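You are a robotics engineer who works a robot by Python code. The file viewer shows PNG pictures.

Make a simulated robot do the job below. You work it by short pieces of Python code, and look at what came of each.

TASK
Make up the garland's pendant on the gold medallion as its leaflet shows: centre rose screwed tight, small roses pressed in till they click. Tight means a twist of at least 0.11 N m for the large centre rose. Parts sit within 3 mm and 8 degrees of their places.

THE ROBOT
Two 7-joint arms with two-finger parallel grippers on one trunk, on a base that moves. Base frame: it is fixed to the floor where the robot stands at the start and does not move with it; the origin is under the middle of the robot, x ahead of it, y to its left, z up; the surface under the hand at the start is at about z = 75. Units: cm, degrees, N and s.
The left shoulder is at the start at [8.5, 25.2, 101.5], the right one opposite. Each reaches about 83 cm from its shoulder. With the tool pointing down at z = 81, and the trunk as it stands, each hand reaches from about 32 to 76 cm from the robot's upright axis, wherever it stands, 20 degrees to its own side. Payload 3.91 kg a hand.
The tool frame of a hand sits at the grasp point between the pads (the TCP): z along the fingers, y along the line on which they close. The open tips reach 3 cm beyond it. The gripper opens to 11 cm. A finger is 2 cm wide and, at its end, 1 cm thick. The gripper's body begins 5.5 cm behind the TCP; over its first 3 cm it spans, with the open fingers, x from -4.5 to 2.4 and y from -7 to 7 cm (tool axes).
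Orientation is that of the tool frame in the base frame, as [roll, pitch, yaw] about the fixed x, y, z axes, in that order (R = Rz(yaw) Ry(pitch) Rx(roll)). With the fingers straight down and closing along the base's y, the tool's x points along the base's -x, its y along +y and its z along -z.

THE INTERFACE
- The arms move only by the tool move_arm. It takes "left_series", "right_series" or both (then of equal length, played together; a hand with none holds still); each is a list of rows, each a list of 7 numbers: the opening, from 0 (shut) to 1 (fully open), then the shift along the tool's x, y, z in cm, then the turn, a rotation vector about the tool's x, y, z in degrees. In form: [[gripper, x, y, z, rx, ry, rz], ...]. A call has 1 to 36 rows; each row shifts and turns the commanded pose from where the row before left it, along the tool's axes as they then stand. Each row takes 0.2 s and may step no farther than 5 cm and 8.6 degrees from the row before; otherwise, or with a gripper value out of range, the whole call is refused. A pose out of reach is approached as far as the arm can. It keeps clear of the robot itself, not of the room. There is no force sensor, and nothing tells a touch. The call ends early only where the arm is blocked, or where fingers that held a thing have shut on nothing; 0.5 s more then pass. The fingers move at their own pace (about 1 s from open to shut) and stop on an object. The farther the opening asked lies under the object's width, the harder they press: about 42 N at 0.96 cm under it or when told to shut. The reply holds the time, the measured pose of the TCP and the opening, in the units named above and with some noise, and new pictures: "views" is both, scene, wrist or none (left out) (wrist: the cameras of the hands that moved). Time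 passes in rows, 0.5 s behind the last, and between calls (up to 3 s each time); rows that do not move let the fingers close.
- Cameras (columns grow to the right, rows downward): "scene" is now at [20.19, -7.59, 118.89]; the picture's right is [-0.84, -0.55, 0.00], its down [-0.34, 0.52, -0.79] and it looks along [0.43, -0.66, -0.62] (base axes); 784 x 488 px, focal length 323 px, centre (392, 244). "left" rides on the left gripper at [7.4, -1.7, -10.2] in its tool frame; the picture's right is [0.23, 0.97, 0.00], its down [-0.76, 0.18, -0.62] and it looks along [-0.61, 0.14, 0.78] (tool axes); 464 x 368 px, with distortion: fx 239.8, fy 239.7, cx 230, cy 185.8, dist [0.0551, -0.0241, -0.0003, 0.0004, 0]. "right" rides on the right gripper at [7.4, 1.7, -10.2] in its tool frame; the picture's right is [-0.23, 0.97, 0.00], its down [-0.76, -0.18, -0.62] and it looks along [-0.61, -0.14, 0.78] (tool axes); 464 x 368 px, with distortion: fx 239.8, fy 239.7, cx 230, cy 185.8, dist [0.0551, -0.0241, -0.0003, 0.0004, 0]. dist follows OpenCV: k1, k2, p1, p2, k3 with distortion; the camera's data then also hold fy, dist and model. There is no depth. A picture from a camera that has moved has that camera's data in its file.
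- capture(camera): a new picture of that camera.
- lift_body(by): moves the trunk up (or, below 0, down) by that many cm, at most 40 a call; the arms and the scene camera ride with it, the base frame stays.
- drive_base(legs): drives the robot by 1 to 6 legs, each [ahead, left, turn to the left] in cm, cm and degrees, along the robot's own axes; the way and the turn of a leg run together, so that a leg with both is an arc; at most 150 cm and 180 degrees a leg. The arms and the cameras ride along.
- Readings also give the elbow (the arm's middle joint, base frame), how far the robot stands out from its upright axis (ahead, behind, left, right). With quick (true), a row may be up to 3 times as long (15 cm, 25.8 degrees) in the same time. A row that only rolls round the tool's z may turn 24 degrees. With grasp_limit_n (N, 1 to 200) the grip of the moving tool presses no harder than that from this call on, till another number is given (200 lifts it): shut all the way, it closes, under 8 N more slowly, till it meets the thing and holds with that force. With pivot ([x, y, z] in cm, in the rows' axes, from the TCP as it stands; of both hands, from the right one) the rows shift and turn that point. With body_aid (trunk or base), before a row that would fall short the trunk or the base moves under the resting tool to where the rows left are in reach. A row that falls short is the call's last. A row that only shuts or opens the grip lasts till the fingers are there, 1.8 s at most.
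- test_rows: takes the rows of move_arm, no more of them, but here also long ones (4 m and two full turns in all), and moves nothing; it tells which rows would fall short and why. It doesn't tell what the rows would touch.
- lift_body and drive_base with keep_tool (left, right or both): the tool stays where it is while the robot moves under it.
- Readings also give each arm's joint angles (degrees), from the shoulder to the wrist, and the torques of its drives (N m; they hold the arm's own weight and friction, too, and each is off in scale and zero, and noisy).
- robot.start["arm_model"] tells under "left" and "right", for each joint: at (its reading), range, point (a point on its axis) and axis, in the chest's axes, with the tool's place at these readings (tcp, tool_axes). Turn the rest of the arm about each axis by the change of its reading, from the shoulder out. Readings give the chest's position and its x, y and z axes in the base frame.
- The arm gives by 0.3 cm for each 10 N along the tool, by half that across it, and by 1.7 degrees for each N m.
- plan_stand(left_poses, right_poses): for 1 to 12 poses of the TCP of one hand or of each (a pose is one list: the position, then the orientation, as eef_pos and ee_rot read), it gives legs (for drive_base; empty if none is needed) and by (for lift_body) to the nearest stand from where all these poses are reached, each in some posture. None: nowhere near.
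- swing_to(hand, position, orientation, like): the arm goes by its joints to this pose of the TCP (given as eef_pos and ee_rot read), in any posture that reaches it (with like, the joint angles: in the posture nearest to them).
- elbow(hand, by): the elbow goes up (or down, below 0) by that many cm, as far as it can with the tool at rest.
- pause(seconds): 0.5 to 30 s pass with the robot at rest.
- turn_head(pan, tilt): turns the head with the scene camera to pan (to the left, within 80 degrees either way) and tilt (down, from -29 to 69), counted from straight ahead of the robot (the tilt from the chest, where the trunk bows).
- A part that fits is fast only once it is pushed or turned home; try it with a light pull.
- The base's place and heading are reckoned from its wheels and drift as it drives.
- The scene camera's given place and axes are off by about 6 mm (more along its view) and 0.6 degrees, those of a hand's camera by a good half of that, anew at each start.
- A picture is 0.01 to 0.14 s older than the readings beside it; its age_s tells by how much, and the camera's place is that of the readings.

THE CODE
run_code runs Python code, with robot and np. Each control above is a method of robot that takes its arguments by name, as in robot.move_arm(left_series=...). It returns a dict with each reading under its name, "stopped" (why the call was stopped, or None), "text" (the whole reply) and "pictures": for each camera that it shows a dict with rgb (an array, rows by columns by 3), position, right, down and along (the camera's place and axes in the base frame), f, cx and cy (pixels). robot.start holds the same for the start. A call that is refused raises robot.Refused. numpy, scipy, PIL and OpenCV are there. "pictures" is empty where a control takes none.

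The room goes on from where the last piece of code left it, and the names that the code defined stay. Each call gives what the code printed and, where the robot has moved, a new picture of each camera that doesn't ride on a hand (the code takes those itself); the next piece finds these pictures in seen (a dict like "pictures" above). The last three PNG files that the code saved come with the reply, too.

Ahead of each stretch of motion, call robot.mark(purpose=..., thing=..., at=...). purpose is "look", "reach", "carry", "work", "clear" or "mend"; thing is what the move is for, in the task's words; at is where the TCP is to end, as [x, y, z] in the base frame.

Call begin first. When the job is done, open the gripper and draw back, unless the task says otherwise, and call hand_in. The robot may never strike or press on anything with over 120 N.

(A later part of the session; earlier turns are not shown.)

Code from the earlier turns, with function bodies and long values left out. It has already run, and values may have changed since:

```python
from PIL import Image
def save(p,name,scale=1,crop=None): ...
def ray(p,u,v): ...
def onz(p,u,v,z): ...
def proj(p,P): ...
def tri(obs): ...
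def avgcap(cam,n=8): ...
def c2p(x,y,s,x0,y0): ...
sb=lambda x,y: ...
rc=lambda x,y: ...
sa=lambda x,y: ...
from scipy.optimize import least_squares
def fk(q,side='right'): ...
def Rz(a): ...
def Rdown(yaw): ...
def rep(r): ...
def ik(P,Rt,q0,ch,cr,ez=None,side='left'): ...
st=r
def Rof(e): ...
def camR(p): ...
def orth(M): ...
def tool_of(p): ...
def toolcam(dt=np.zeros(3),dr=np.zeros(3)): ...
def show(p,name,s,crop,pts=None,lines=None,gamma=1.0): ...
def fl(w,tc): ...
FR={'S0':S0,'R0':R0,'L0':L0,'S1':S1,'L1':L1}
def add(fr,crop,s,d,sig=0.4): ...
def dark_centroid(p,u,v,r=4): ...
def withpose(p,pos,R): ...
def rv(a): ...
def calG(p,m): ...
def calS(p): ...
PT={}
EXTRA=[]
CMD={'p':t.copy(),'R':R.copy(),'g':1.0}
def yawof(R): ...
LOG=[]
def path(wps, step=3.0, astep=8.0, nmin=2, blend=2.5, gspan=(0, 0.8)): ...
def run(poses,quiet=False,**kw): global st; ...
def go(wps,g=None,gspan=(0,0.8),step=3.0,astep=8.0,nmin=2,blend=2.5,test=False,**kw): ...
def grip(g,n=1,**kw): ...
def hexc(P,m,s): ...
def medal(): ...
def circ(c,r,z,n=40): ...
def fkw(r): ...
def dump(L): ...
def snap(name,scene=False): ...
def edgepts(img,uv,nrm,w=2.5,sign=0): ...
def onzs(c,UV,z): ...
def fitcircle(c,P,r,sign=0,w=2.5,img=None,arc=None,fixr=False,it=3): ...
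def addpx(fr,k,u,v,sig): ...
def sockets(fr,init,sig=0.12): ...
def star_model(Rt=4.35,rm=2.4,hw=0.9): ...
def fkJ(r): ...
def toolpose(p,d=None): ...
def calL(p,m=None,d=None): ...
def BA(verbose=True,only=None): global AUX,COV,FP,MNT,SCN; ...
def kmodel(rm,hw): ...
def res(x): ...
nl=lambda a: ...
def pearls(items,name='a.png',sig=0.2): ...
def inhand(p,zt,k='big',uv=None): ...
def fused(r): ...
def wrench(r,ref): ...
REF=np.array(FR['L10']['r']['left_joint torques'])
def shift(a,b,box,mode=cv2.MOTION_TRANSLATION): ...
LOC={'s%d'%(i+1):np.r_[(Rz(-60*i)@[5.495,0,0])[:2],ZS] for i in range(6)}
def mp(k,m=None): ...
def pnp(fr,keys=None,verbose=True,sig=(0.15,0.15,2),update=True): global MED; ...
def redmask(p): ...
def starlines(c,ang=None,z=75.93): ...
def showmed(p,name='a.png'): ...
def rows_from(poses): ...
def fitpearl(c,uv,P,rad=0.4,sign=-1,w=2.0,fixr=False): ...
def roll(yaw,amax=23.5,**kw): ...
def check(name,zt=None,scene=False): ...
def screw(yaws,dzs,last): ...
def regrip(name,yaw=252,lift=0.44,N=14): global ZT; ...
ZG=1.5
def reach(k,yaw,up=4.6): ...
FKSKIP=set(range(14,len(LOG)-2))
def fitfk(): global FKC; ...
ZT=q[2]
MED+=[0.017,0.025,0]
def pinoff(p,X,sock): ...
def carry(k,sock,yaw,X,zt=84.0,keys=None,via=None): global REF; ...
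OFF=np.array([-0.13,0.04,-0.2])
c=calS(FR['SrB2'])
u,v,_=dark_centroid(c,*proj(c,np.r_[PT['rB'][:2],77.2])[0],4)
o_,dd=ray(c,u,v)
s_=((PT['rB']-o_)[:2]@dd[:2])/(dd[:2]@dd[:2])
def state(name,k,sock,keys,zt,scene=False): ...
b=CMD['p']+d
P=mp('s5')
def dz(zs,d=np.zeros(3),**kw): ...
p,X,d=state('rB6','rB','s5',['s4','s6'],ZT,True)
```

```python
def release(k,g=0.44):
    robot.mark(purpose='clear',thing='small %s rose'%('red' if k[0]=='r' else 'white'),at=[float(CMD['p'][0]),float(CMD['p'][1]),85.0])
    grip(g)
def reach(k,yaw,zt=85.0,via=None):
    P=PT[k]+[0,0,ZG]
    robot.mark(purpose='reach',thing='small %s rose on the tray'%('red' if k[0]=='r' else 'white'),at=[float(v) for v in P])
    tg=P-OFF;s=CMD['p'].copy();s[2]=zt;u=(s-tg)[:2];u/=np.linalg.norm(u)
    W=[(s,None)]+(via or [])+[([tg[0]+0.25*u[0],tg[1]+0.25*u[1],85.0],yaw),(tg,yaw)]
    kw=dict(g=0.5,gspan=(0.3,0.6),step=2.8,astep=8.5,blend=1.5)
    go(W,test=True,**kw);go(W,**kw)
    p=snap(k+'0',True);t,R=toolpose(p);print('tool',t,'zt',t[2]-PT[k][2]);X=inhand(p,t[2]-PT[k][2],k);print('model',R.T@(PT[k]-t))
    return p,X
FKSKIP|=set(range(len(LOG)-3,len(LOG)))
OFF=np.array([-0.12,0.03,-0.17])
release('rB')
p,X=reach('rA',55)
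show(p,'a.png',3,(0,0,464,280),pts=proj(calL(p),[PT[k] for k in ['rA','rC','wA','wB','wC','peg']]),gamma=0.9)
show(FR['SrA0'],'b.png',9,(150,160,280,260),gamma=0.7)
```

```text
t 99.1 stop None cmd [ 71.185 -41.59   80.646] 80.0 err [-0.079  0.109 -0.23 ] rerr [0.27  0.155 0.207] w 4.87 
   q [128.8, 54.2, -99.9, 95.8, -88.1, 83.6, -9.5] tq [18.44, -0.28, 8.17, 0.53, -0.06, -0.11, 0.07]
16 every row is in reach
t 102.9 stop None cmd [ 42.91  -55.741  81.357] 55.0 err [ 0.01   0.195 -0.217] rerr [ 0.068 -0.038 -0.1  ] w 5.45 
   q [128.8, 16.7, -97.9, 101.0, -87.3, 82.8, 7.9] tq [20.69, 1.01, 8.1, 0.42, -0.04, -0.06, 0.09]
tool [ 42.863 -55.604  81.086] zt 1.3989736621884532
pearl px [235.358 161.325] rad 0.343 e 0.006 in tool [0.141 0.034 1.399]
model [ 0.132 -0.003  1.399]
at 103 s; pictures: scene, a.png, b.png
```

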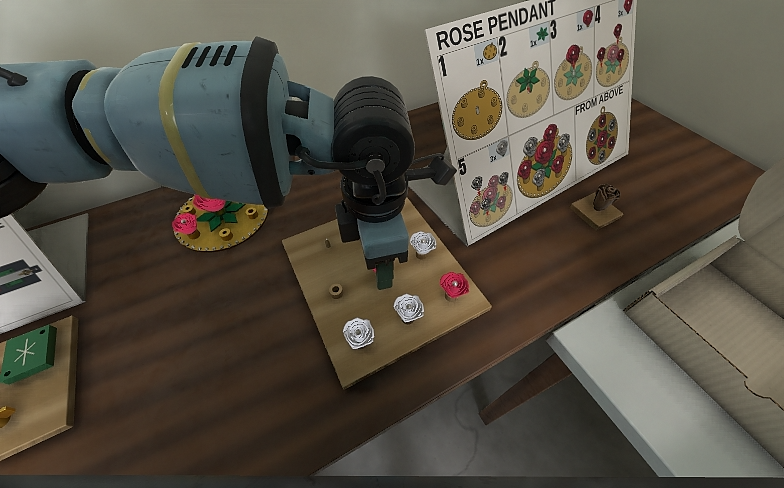

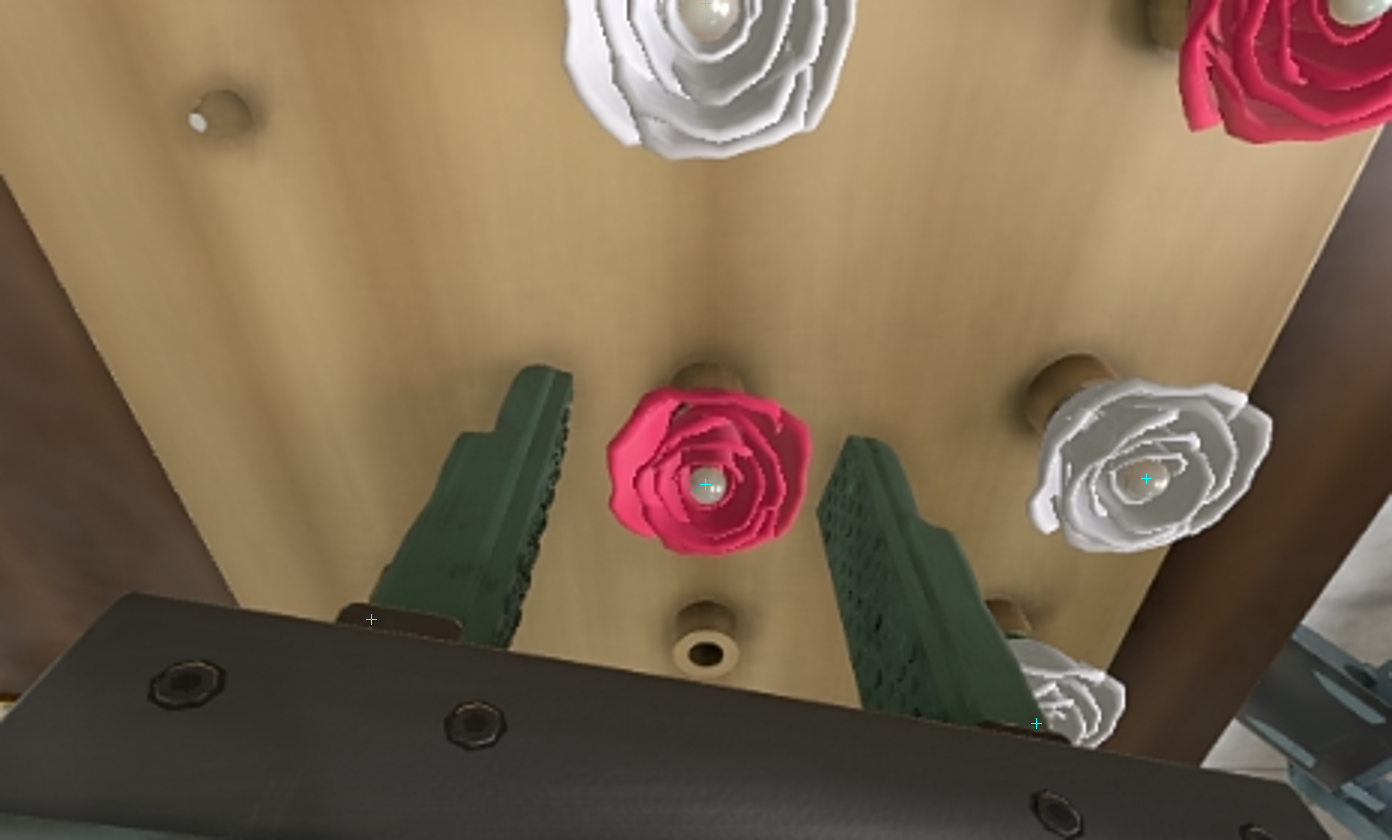

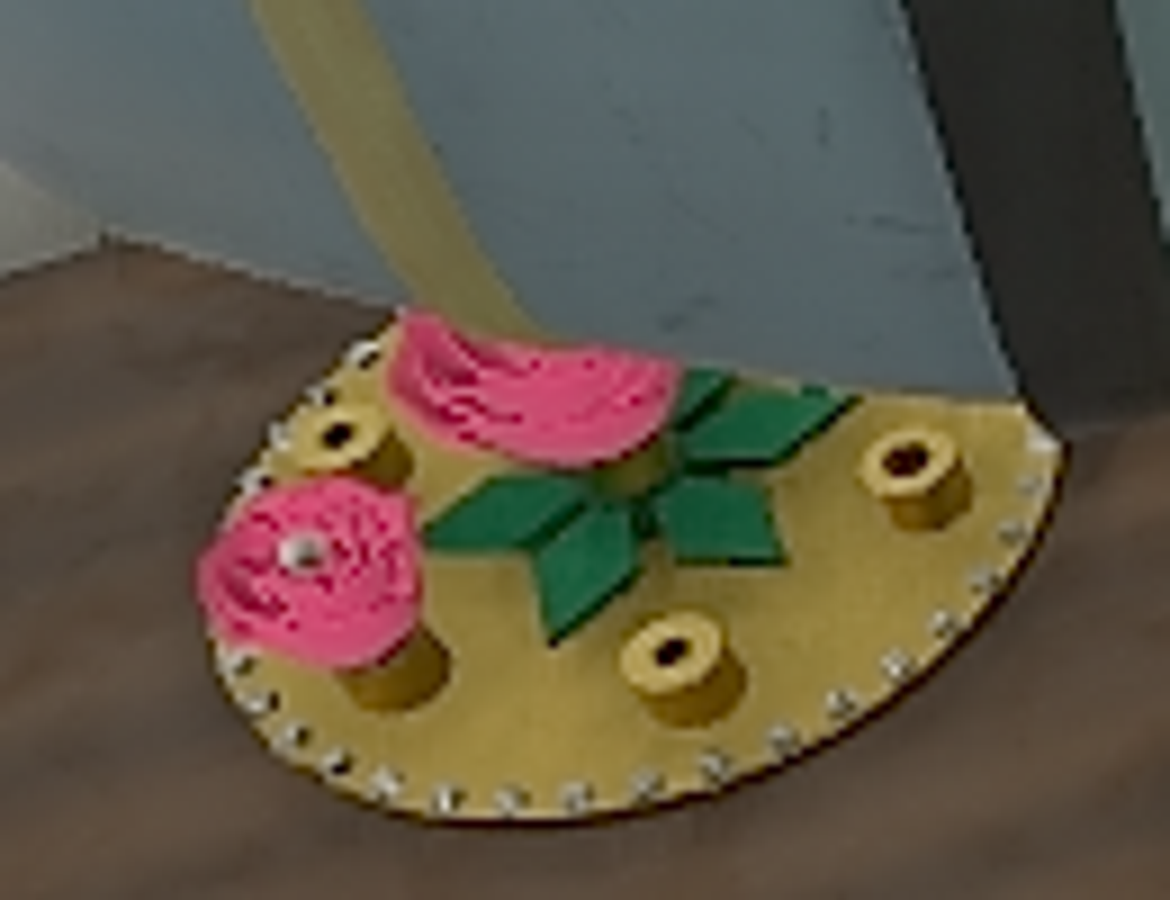

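```python
pearls([('LrA0','rA'),('LrA0','wB')],'c.png',0.15)
c=calL(FR['LrA0']);P,r_,e=fitcircle(c,np.r_[PT['rB'][:2],77.3],0.45,sign=1,w=3);print(P,r_,e);addpx('LrA0','hB',*proj(c,P)[0],0.15)
c=calS(FR['SrB2']);u,v,_=dark_centroid(c,*proj(c,np.r_[PT['rB'][:2],77.3])[0],4);addpx('SrB2','hB',u,v,0.3)
def holdc(P,m,s):
    e=[0.0]
    for h,k in {'hB':'rB','hA':'rA','hC':'rC','gA':'wA','gB':'wB','gC':'wC'}.items():
        if h in P: e+=list((P[h][:2]-P[k][:2])/0.015)+[(P[h][2]-P['hB'][2])/0.01]
    return np.array(e)
EXTRA[:]=[hexc,holdc]
def rebase():
    global MED,MCB
    c=medal()[0];MED[:2]+=(c-MCB)[:2]
    for k in LOC: LOC[k][2]+=c[2]-MCB[2]
    MCB=c
MCB=medal()[0]
BA(only=['rA','rB','rC','wA','wB','wC','hB','stud']);rebase()
# height of the centre pearl on the medallion
for f in ['LrB2','LrB3','Lrel']:
    M_=MED.copy();FR[f].pop('T');pnp(f,['s4','s6'] if f!='Lrel' else None,verbose=False,sig=(0.05,0.05,0.3));c=calL(FR[f]);B=np.r_[MED[:2],80.05]
    uv,rad,e,_=fitpearl(c,proj(c,B)[0],B,0.448,w=3);print(f,rad,e,onz(c,*uv,80.05)-B);MED=M_
LOC['big']=np.array([0,0,80.05])
for i in range(1,7): LOC['p%d'%i]=LOC['s%d'%i]+[0,0,2.385]
def pnp(fr,keys=None,verbose=True,sig=(0.15,0.15,2),update=True):
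    global MED
    p=FR[fr];p.pop('d',None);c=calL(p);t,R=toolpose(p);U=[];used=[];sg=[]
    for k in keys or ['s1','s2','s3','s4','s5','s6','loop']:
        uv=proj(c,mp(k))[0];q=R.T@(mp(k)-t)
        if not(10<uv[0]<454 and 12<uv[1]<235) or (keys is None and q[0]<-1.5 and abs(q[1])<5): continue
        if k=='big' or k[0]=='p':
            r0=0.448 if k=='big' else 0.35
            uv,r,e,_=fitpearl(c,uv,mp(k),r0,w=3.5)
            if abs(r-r0)<0.02 and e<0.014: U.append(uv);used.append(k);sg.append(0.25)
        else:
            r0=0.575 if k=='loop' else 0.445 if int(k[1])%2 else 0.346
            P,r,e=fitcircle(c,mp(k),r0,sign=1,w=4,it=4)
            if abs(r-r0)<0.025 and e<0.014: U.append(proj(c,P)[0]);used.append(k);sg.append(0.1)
    p['used']=used;p['U']=U
    if not U: print('no sockets');return t
    U=np.array(U);sg=np.array(sg)[:,None]
    s=least_squares(lambda d:np.r_[((proj(calL(p,d=d[:6]),[mp(k,MED+d[6:]) for k in used])-U)/sg).ravel(),d[:3]/0.06,d[3:6]/0.06,d[6:]/sig],np.zeros(9))
    p['d']=s.x[:6];t=toolpose(p)[0];p['dm']=s.x[6:]
    if update: MED=MED+s.x[6:]
    if verbose: print('pnp',used,'d',s.x.round(2),'res/sig',np.abs(s.fun[:-9]).max().round(1),'tool',t,'true-cmd',t-p['r']['cmd']['p'],'MED',MED)
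    return t
t,R=toolpose(FR['LrA0']);q=R.T@(PT['rA']-t);ZT=q[2];print(t,q)
assert abs(q[0])<0.25 and abs(q[1])<0.12
grip(0.15,grasp_limit_n=25)
p=snap('rA1');X=inhand(p,ZT,'rA')
OFF=np.array([-0.1,0.1,-0.15]);KEYS=['s2','s4','big','p5']
p,X,d=carry('rA','s3',12,X,keys=KEYS)
showmed(p);show(FR['SrA2'],'b.png',9,(160,150,290,250),gamma=0.7)
```

```text
LrA0 rA [235.357 161.344] [0.68  0.013] 0.341 0.006
LrA0 wB [381.25  159.214] [-0.538  0.031] 0.351 0.02
[ 45.261 -49.152  77.3  ] 0.48034464066861043 0.008831463275611573
S0 rms 0.25  []
R0 rms 0.28  []
S1 rms 0.26  []
L1 rms 0.27 [ 0.06  0.02 -0.02  0.02 -0.03  0.02] []
L0 rms 0.04 [ 0.   -0.    0.   -0.01 -0.   -0.  ] []
L2 rms 0.21 [-0.03  0.02 -0.03 -0.01  0.04 -0.02] []
L3 rms 0.15 [-0.02  0.02 -0.02  0.    0.    0.  ] []
L5 rms 0.06 [-0.03 -0.02 -0.02 -0.01  0.    0.04] []
L6 rms 0.05 [ 0.01  0.01 -0.01 -0.   -0.    0.02] []
L7 rms 0.12 [-0.01 -0.02 -0.   -0.01 -0.    0.  ] []
L10 rms 0.03 [ 0.03 -0.    0.04 -0.   -0.01 -0.03] []
L8 rms 0.05 [-0.01 -0.06  0.   -0.    0.   -0.  ] []
LrB0 rms 0.05 [-0.01  0.04  0.05 -0.01  0.   -0.03] []
LrA0 rms 0.05 [ 0.01 -0.02  0.01  0.    0.01  0.01] []
SrB2 rms 0.14  []
fing [0.08  0.967] [[-0.1, 0.3], [-0.2, 0.1], [-0.4, 0.2], [-0.1, -0.3], [-0.1, 0.4], [-0.4, 0.2], [-0.4, 0.6], [-0.5, -0.7], [-0.0, -0.4], [-0.3, -0.1]]
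cost 57.8 mount [-0.221 -0.22   0.166  0.157  0.143 -0.232] +- [0.028 0.021 0.047 0.054 0.066 0.074]
scene [-0.18   0.249  0.041 -0.015 -0.327  0.107] odo [ 0.421 -0.151  0.066]
rA [ 42.787 -55.693  79.693] [0.02 0.02 0.05]
rB [ 45.274 -49.165  79.712] [0.02 0.03 0.05]
rC [ 32.8   -59.365  79.705] [0.04 0.05 0.06]
wB [ 35.297 -52.844  79.699] [0.03 0.04 0.05]
wC [ 37.779 -46.302  79.706] [0.04 0.04 0.06]
wA [ 40.276 -62.238  79.682] [0.03 0.04 0.05]
stud [ 71.808 -46.859  77.371] [0.03 0.03 0.06]
hB [ 45.28  -49.164  77.337] [0.02 0.03 0.06]
LrB2 0.4459863310906986 0.0038725231081494504 [-0.005 -0.001  0.   ]
LrB3 0.4465120947207484 0.0035401150608834198 [-0.001 -0.009  0.   ]
Lrel 0.4479903674395853 0.005020158776726513 [ 0.024 -0.023  0.   ]
[ 42.889 -55.609  81.104] [0.131 0.034 1.411]
t 104.3 stop None cmd [ 42.91  -55.741  81.357] 55.0 err [ 0.021  0.202 -0.219] rerr [ 0.053 -0.037 -0.103] w 3.32 
   q [128.8, 16.7, -97.9, 101.0, -87.3, 82.8, 7.9] tq [20.45, 0.65, 8.02, 0.37, -0.01, -0.05, 0.13]
pearl px [234.563 161.473] rad 0.344 e 0.011 in tool [ 0.113 -0.004  1.411]
12 every row is in reach
t 107.3 stop None cmd [ 67.65  -50.313  82.027] 12.0 err [-0.122  0.257 -0.278] rerr [ 0.19  -0.069 -0.013] w 3.32 
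   q [127.7, 39.8, -96.6, 86.2, -87.4, 85.6, -72.7] tq [22.2, -0.41, 8.13, 0.49, 0.03, -0.08, 0.17]
pnp ['s4', 'big'] d [-0.   -0.    0.04  0.   -0.    0.    0.    0.   -0.05] res/sig 0.5 tool [ 67.453 -50.069  81.763] true-cmd [-0.196  0.245 -0.264] MED [ 71.793 -46.883 -22.418]
pearl px [234.428 161.51 ] rad 0.359 e 0.012 in tool [ 0.108 -0.011  1.411]
pearl z 80.351 socket - pin [ 0.085 -0.143]
at 107 s; pictures: scene, c.png, a.png, b.png
```

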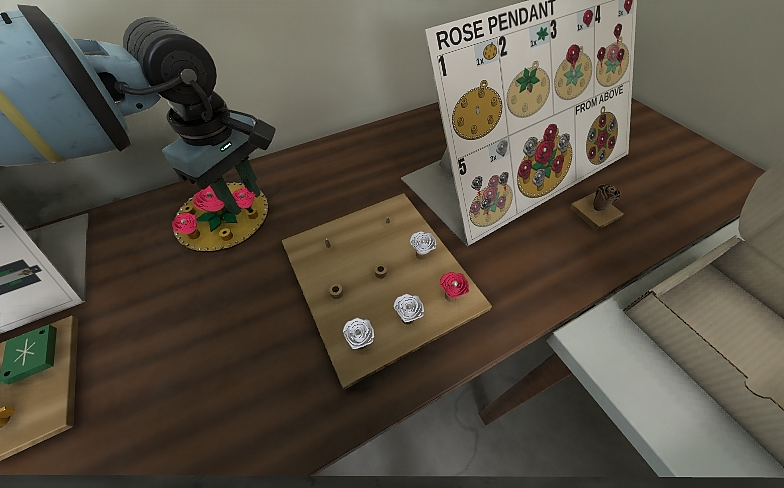

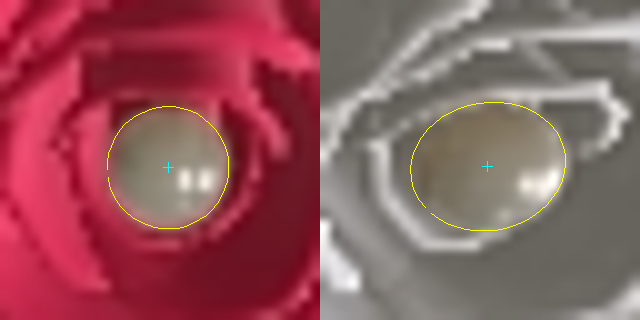

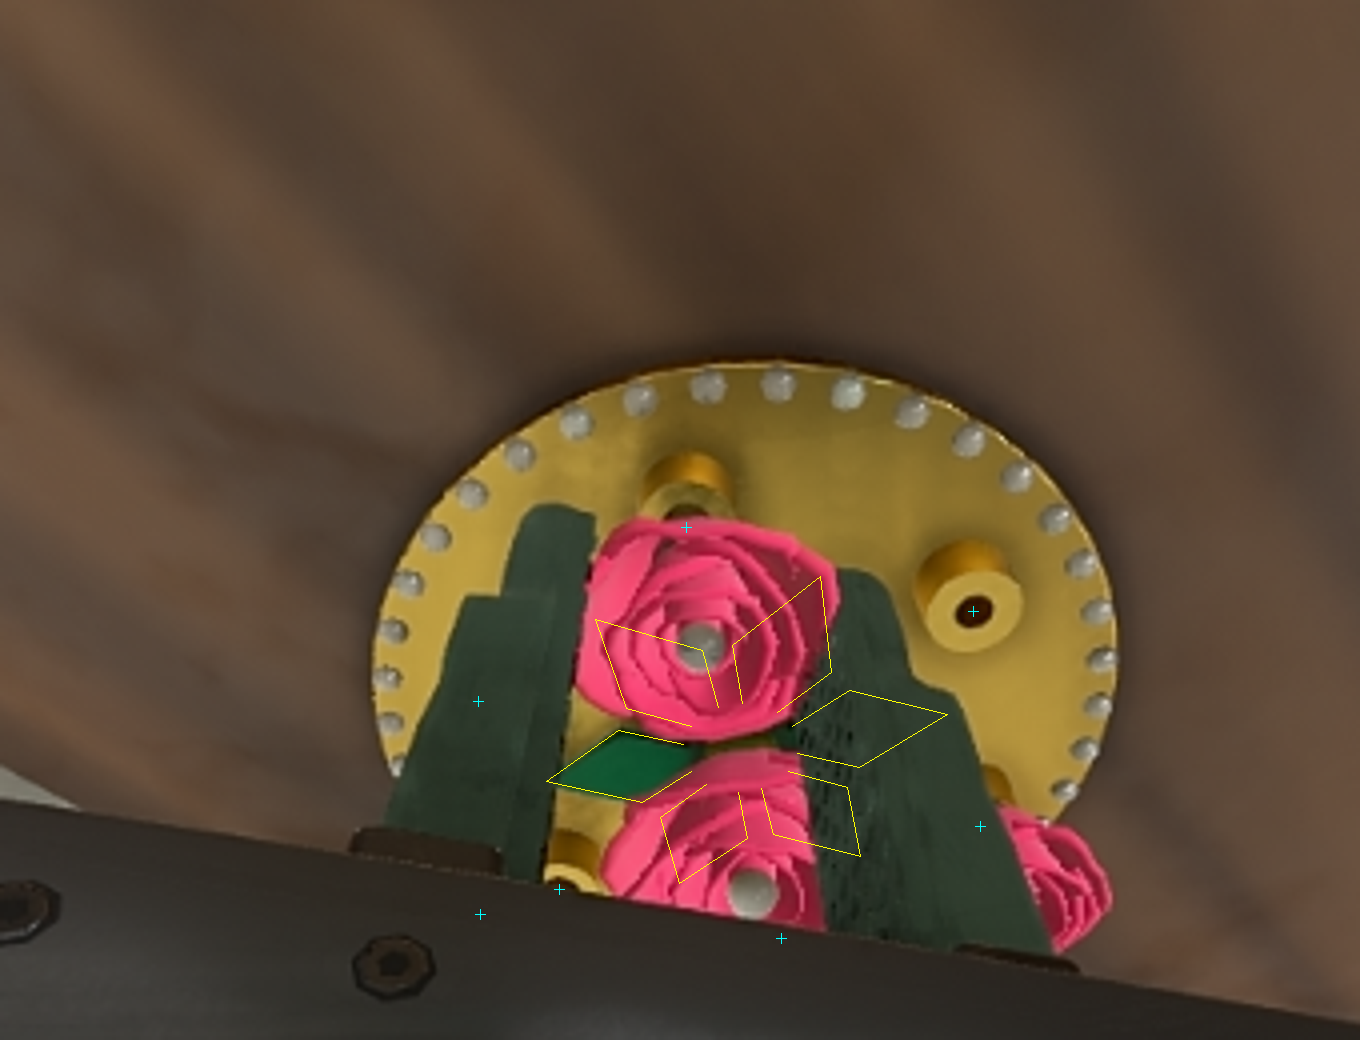

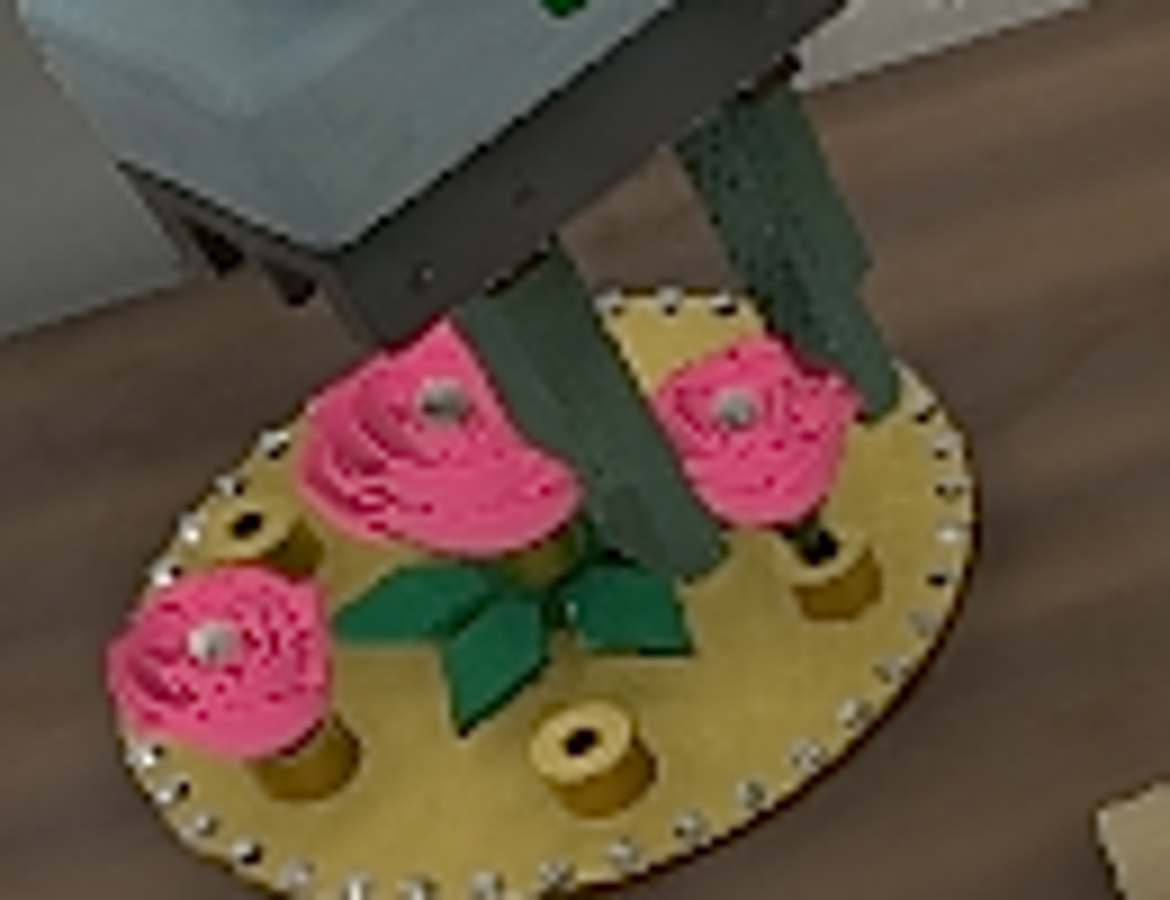

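```python
def pz(p,X): t,R=toolpose(p);return (t+R@X)[2]
def insert(k,sock,keys,p,X,d):
    seat=LOC['p1'][2];h=pz(p,X)-(seat+0.4);X0=X.copy()
    dz([-0.06,-0.2,-0.45*h,-0.75*h,-h],0.85*d)
    p,X,d=state(k+'3',k,sock,keys,X[2])
    if wrench(st,REF)[0][2]>3.5 or pz(p,X)>seat+0.58: print('NOT FREE');return p,X,d,False
    P=mp(sock);robot.mark(purpose='work',thing='small %s rose: press in till it clicks, then a light pull'%('red' if k[0]=='r' else 'white'),at=[float(P[0]),float(P[1]),float(seat+X[2])])
    h=pz(p,X)-seat+0.72
    dz([-0.25*h,-0.5*h,-0.75*h,-h],0.6*d);FKSKIP.add(len(LOG)-1)
    p,X,d=state(k+'4',k,sock,keys,X[2]);U=dict(zip(p['used'],p['U']));print('above seat',pz(p,X)-seat)
    dz([0.4,0.72,0.97]);FKSKIP.add(len(LOG)-1)
    p,X,d=state(k+'5',k,sock,keys,X[2],True);print('px change under pull',{n:(u-U[n]).round(2) for n,u in zip(p['used'],p['U']) if n in U})
    return p,X,d,True
p,X,d,ok=insert('rA','s3',KEYS,p,X,d)
showmed(p)
```

```text
t 108.5 stop None cmd [ 67.722 -50.435  80.977] 12.0 err [-0.254  0.106 -0.042] rerr [ 0.147 -0.054 -0.056] w 3.32 
   q [126.9, 39.3, -96.8, 85.5, -88.0, 84.8, -72.9] tq [19.44, -1.71, 6.81, 0.33, 0.19, -0.32, 0.14]
pnp ['s4'] d [ 0.02  0.03  0.03  0.01 -0.   -0.   -0.01 -0.02  0.09] res/sig 0.1 tool [ 67.506 -50.283  80.972] true-cmd [-0.216  0.152 -0.004] MED [ 71.779 -46.907 -22.323]
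pearl px [234.422 161.596] rad 0.359 e 0.013 in tool [ 0.103 -0.01   1.411]
pearl z 79.561 socket - pin [0.011 0.043]
force [0.9 1.3 5.2]
NOT FREE
at 108 s; pictures: scene, a.png
```

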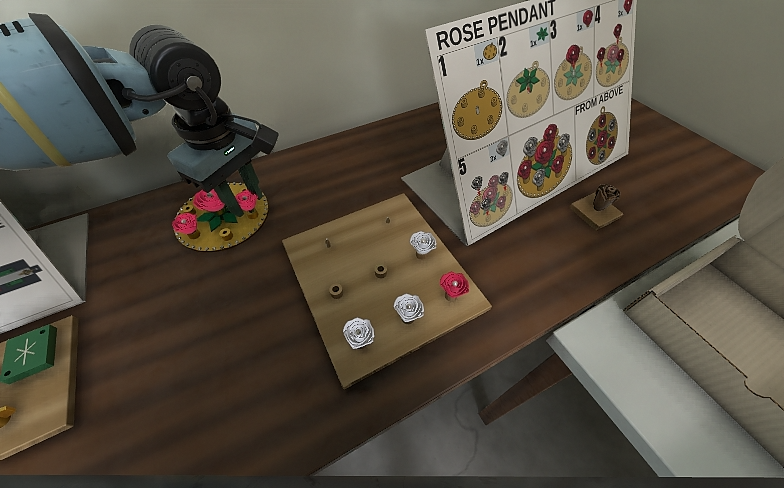

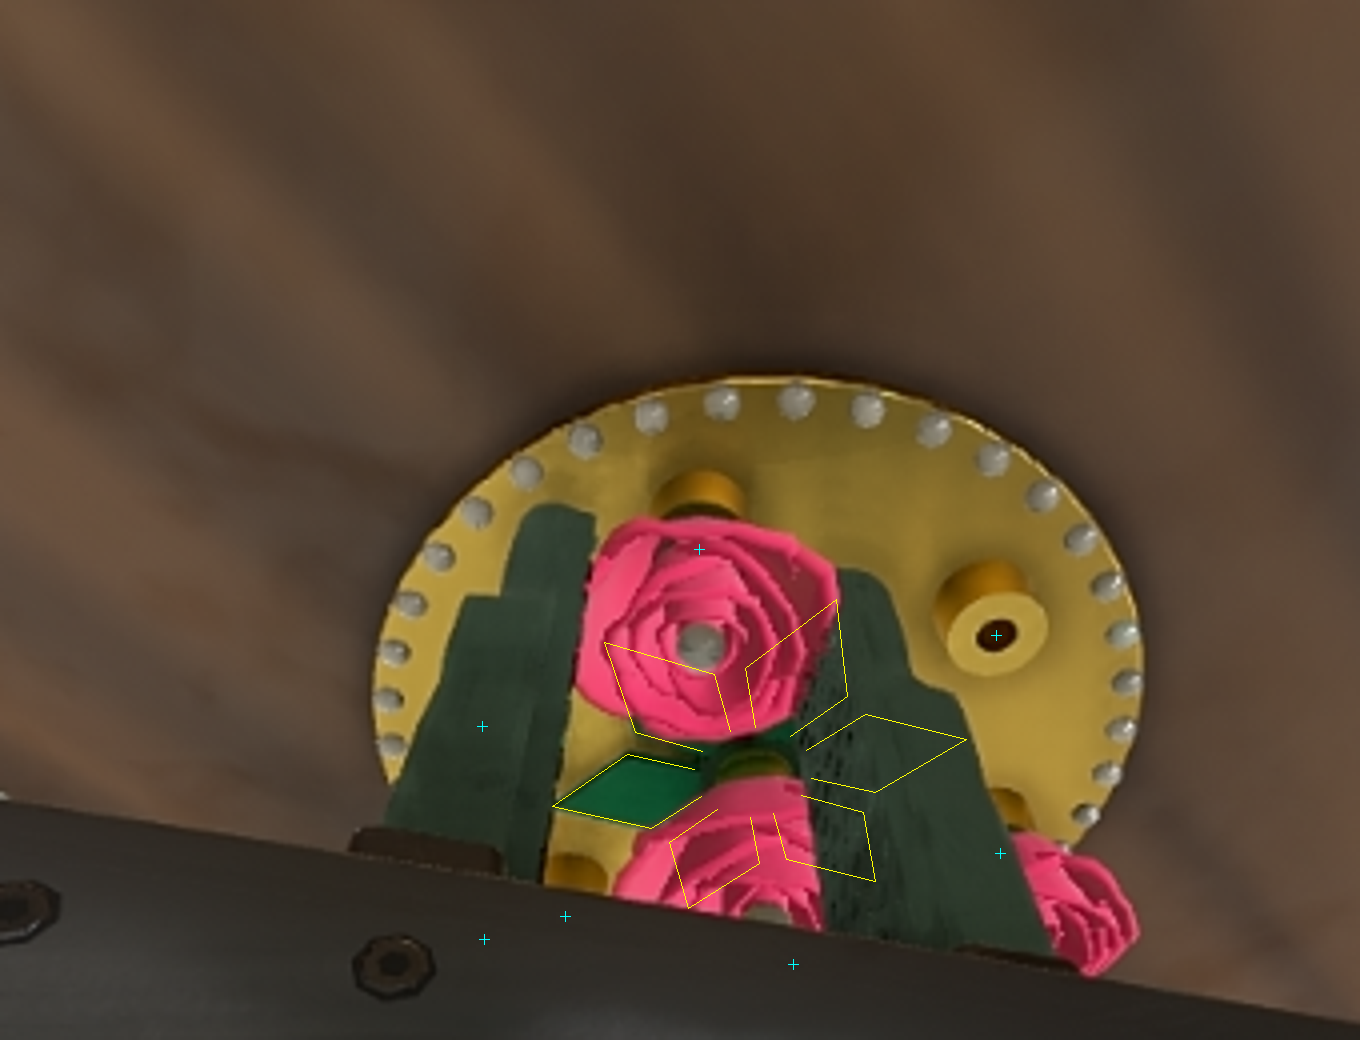

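```python
FR['SrA3']=avgcap('scene',16)
ims=[]
for f,l in [('SrA2','LrA2'),('SrA3','LrA3')]:
    c=calS(FR[f]);t,R=toolpose(FR[l]);pe=t+R@X
    ims.append(show(c,None,18,(228,183,272,227),pts=proj(c,[pe,pe-[0,0,3.05],mp('s3')]),gamma=0.55))
im=Image.new('RGB',(1584,792));im.paste(ims[0],(0,0));im.paste(ims[1],(792,0));im.save('a.png')
ims=[]
for l in ['LrA2','LrA3']:
    M_=MED.copy();pnp(l,KEYS,sig=(0.05,0.05,0.3))
    c=calL(FR[l]);P=mp('s3');t,R=toolpose(FR[l]);pe=t+R@X
    ims.append(show(c,None,18,(212,105,256,149),lines=[proj(c,L) for L in [circ(P,0.445,P[2]),circ(P,0.87,P[2]),circ(P,0.87,P[2]-1.1)]],gamma=0.7));MED=M_
im=Image.new('RGB',(1584,792));im.paste(ims[0],(0,0));im.paste(ims[1],(792,0));im.save('b.png')
ims=[show(FR[l],None,7,(195,120,275,195)) for l in ['LrA0','LrA1','LrA3']]
im=Image.new('RGB',(1680,525))
for i,q in enumerate(ims): im.paste(q,(560*i,0))
im.save('c.png')
```

```text
pnp ['s4', 'big'] d [-0.01 -0.01  0.04  0.   -0.    0.    0.    0.01 -0.09] res/sig 0.5 tool [ 67.448 -50.079  81.756] true-cmd [-0.202  0.234 -0.271] MED [ 71.784 -46.898 -22.412]
pnp ['s4'] d [ 0.01  0.02  0.02  0.   -0.   -0.   -0.01 -0.01  0.06] res/sig 0.1 tool [ 67.499 -50.296  80.962] true-cmd [-0.223  0.139 -0.015] MED [ 71.77  -46.922 -22.264]
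at 108 s; pictures: a.png, b.png, c.png
```

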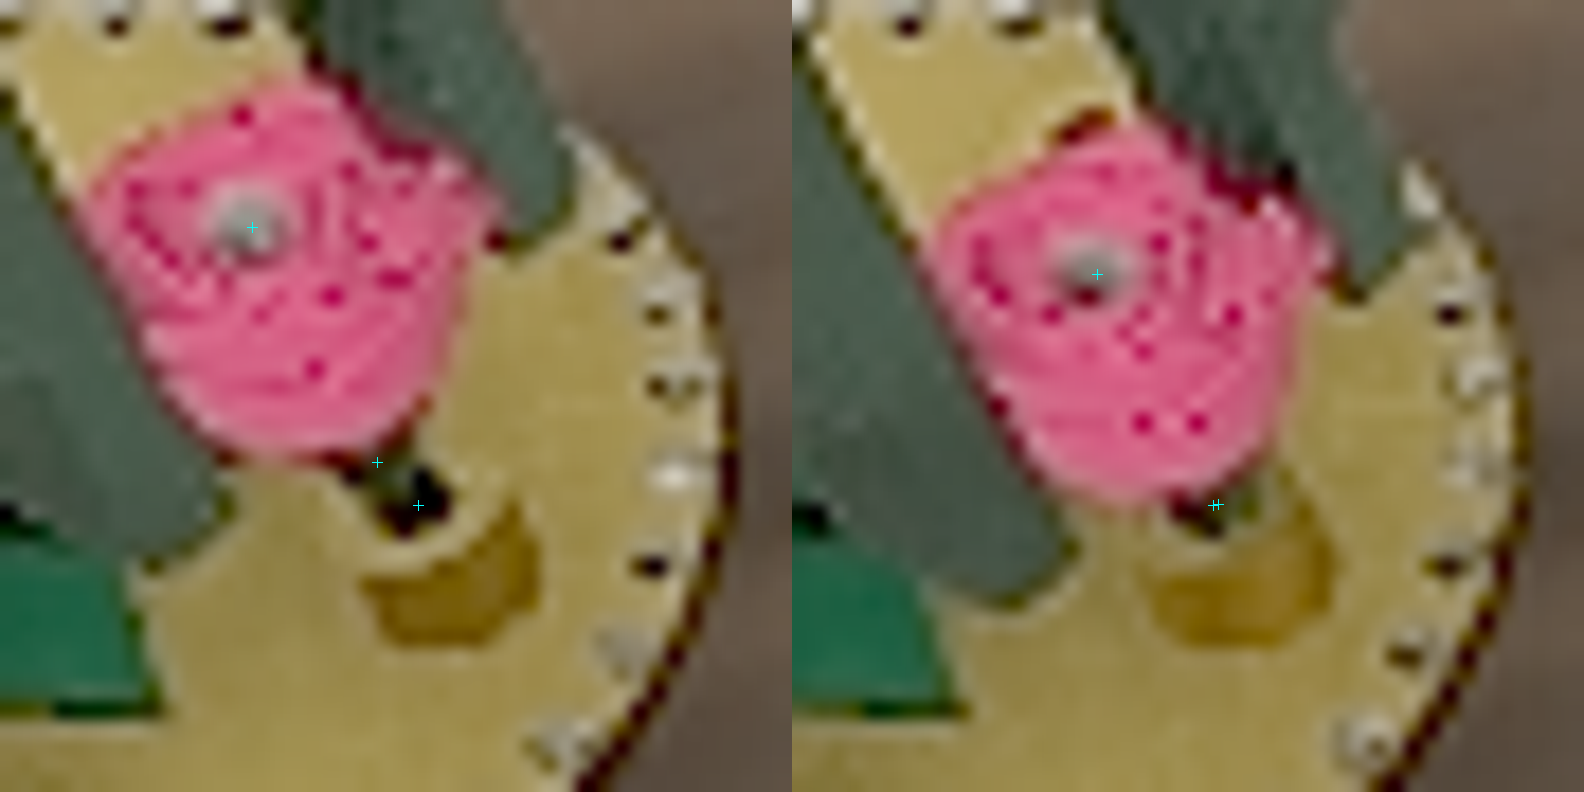

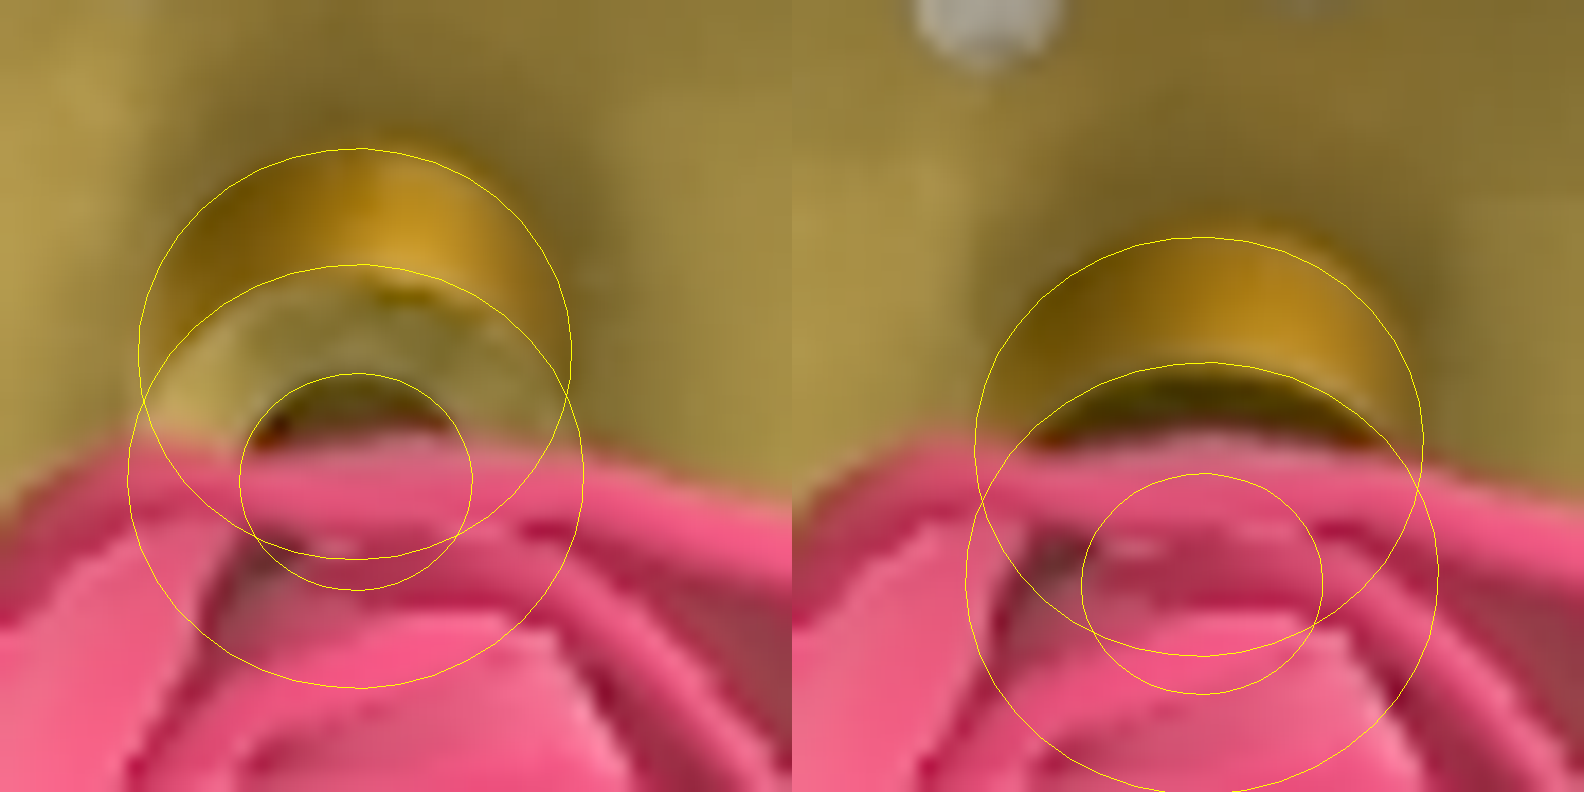

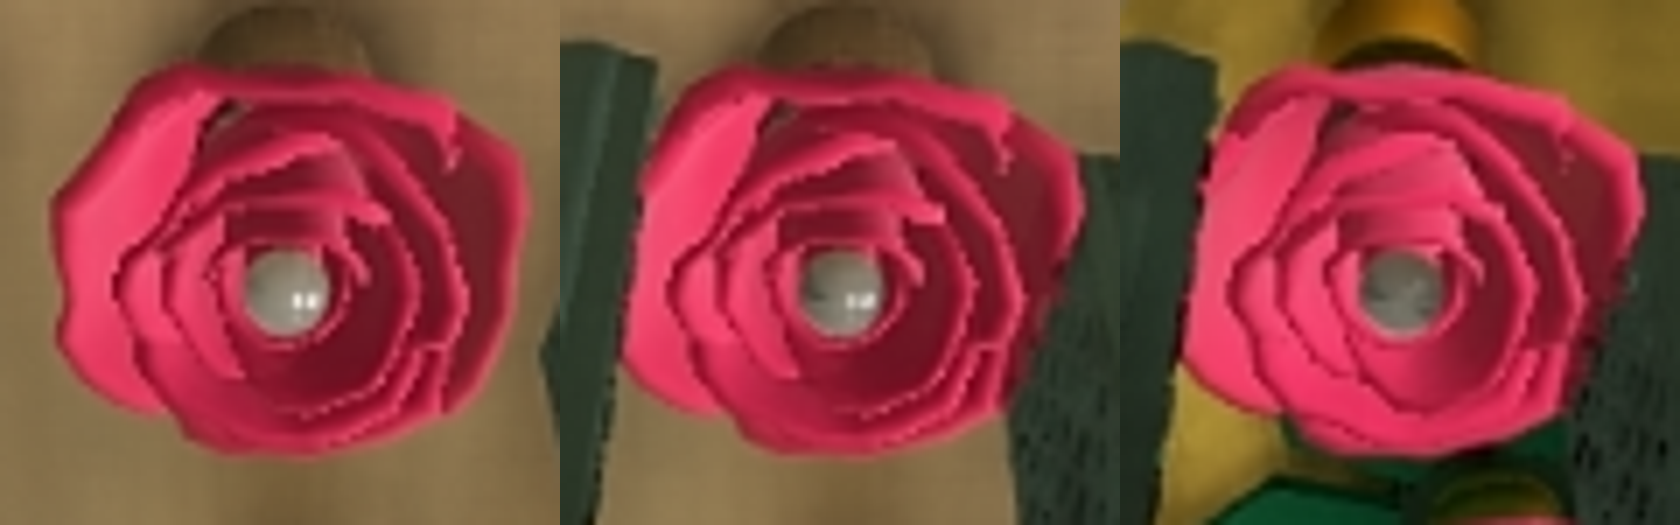

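```python
FKSKIP.add(len(LOG)-1)
dz([0.1,0.08],np.array([0.008,0.065,0]))
p,X,d=state('rA3b','rA','s3',KEYS,X[2])
```

```text
t 108.9 stop None cmd [ 67.73  -50.37   81.057] 12.0 err [-0.257  0.08  -0.166] rerr [ 0.095 -0.133 -0.069] w 3.32 
   q [126.9, 39.5, -96.8, 85.8, -88.2, 84.8, -72.8] tq [19.41, -0.49, 7.08, 0.85, 0.43, -0.22, 0.1]
pnp ['s4'] d [-0.    0.01  0.    0.    0.    0.    0.   -0.01  0.02] res/sig 0.0 tool [ 67.519 -50.237  80.912] true-cmd [-0.211  0.133 -0.145] MED [ 71.781 -46.914 -22.303]
pearl px [234.413 161.533] rad 0.36 e 0.012 in tool [ 0.107 -0.011  1.411]
pearl z 79.501 socket - pin [-0.004 -0.006]
force [2.  0.5 4.4]
at 109 s; pictures: scene
```

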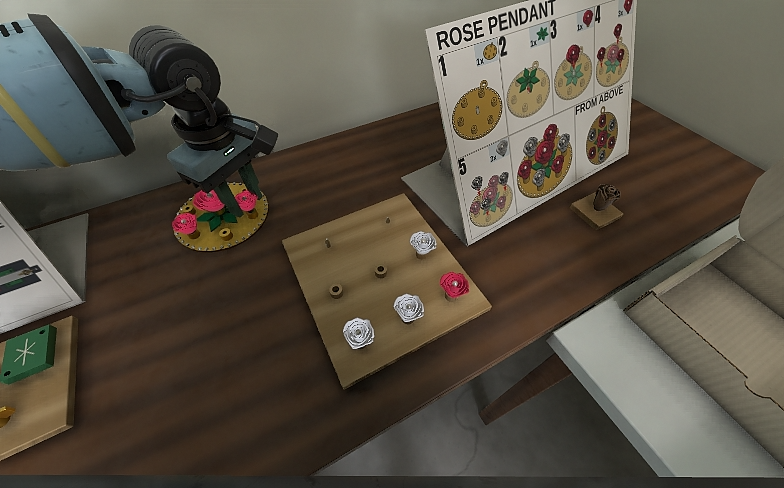

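```python
FKSKIP.add(len(LOG)-1)
dz([-0.1,-0.22])
p,X,d=state('rA3c','rA','s3',KEYS,X[2])
```

```text
t 109.5 stop None cmd [ 67.73  -50.37   80.837] 12.0 err [-0.289  0.185 -0.175] rerr [ 0.153 -0.026 -0.029] w 3.32 
   q [126.5, 39.5, -96.9, 85.7, -88.2, 84.5, -72.9] tq [21.43, -0.67, 7.95, 0.24, 0.12, -0.06, 0.08]
pnp ['s4'] d [ 0.04  0.    0.02  0.   -0.   -0.   -0.03 -0.    0.05] res/sig 0.1 tool [ 67.524 -50.207  80.541] true-cmd [-0.206  0.163 -0.296] MED [ 71.752 -46.917 -22.256]
pearl px [234.431 161.525] rad 0.358 e 0.012 in tool [ 0.108 -0.01   1.411]
pearl z 79.129 socket - pin [-0.019 -0.05 ]
force [ 0.4 -0.1  0.9]
at 110 s; pictures: scene
```

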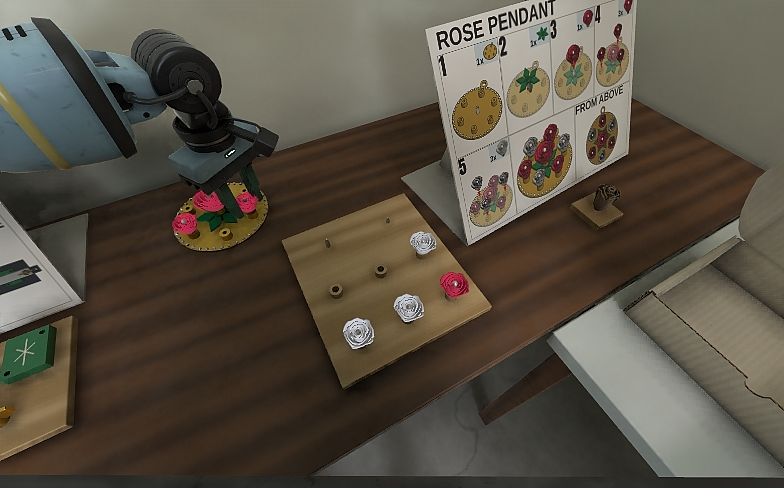

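```python
def press(k,sock,keys,p,X,d):
    seat=LOC['p1'][2]
    P=mp(sock);robot.mark(purpose='work',thing='small %s rose: press in till it clicks, then a light pull'%('red' if k[0]=='r' else 'white'),at=[float(P[0]),float(P[1]),float(seat+X[2])])
    h=pz(p,X)-seat+0.75
    dz([-0.25*h,-0.5*h,-0.75*h,-h],0.6*d);FKSKIP.add(len(LOG)-1)
    p,X,d=state(k+'4',k,sock,keys,X[2]);U=dict(zip(p['used'],p['U']));print('above seat',pz(p,X)-seat,'seated offset in tool',toolpose(p)[1].T@d)
    dz([0.4,0.75,1.0]);FKSKIP.add(len(LOG)-1)
    p,X,d=state(k+'5',k,sock,keys,X[2],True);print('px change under pull',{n:(u-U[n]).round(2) for n,u in zip(p['used'],p['U']) if n in U})
    return p,X,d
p,X,d=press('rA','s3',KEYS,p,X,d);showmed(p)
```

```text
t 110.5 stop None cmd [ 67.719 -50.4    79.859] 12.0 err [-0.152  0.259  0.367] rerr [ 0.485 -0.067  0.007] w 3.32 
   q [126.1, 39.2, -97.0, 85.2, -88.4, 84.5, -73.0] tq [15.46, -1.03, 5.36, 0.57, 0.02, -0.54, 0.11]
pnp ['s4'] d [ 0.03 -0.01  0.01 -0.   -0.   -0.   -0.02  0.01  0.  ] res/sig 0.1 tool [ 67.51  -50.22   80.211] true-cmd [-0.209  0.18   0.352] MED [ 71.728 -46.907 -22.255]
pearl px [234.434 161.565] rad 0.359 e 0.017 in tool [ 0.105 -0.01   1.411]
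pearl z 78.799 socket - pin [-0.034 -0.058]
force [ 0.3  2.5 11.9]
above seat -0.10186227183849894 seated offset in tool [ 0.045 -0.05  -0.001]
t 111.6 stop None cmd [ 67.719 -50.4    80.859] 12.0 err [-0.101  0.299 -0.255] rerr [-0.004  0.298  0.07 ] w 3.32 
   q [126.4, 39.6, -96.6, 85.7, -88.2, 84.5, -73.0] tq [22.69, 1.11, 9.02, 0.25, -0.02, -0.07, 0.06]
pnp ['s4'] d [-0.06 -0.08 -0.07 -0.01  0.    0.01  0.04  0.05 -0.23] res/sig 0.2 tool [ 67.486 -50.26   80.522] true-cmd [-0.233  0.14  -0.337] MED [ 71.769 -46.853 -22.484]
pearl px [234.395 161.502] rad 0.362 e 0.017 in tool [ 0.109 -0.013  1.411]
pearl z 79.111 socket - pin [0.041 0.101]
force [-0.4 -0.1 -1.9]
px change under pull {'s4': array([-0.04, -0.3 ])}
at 112 s; pictures: scene, a.png
```

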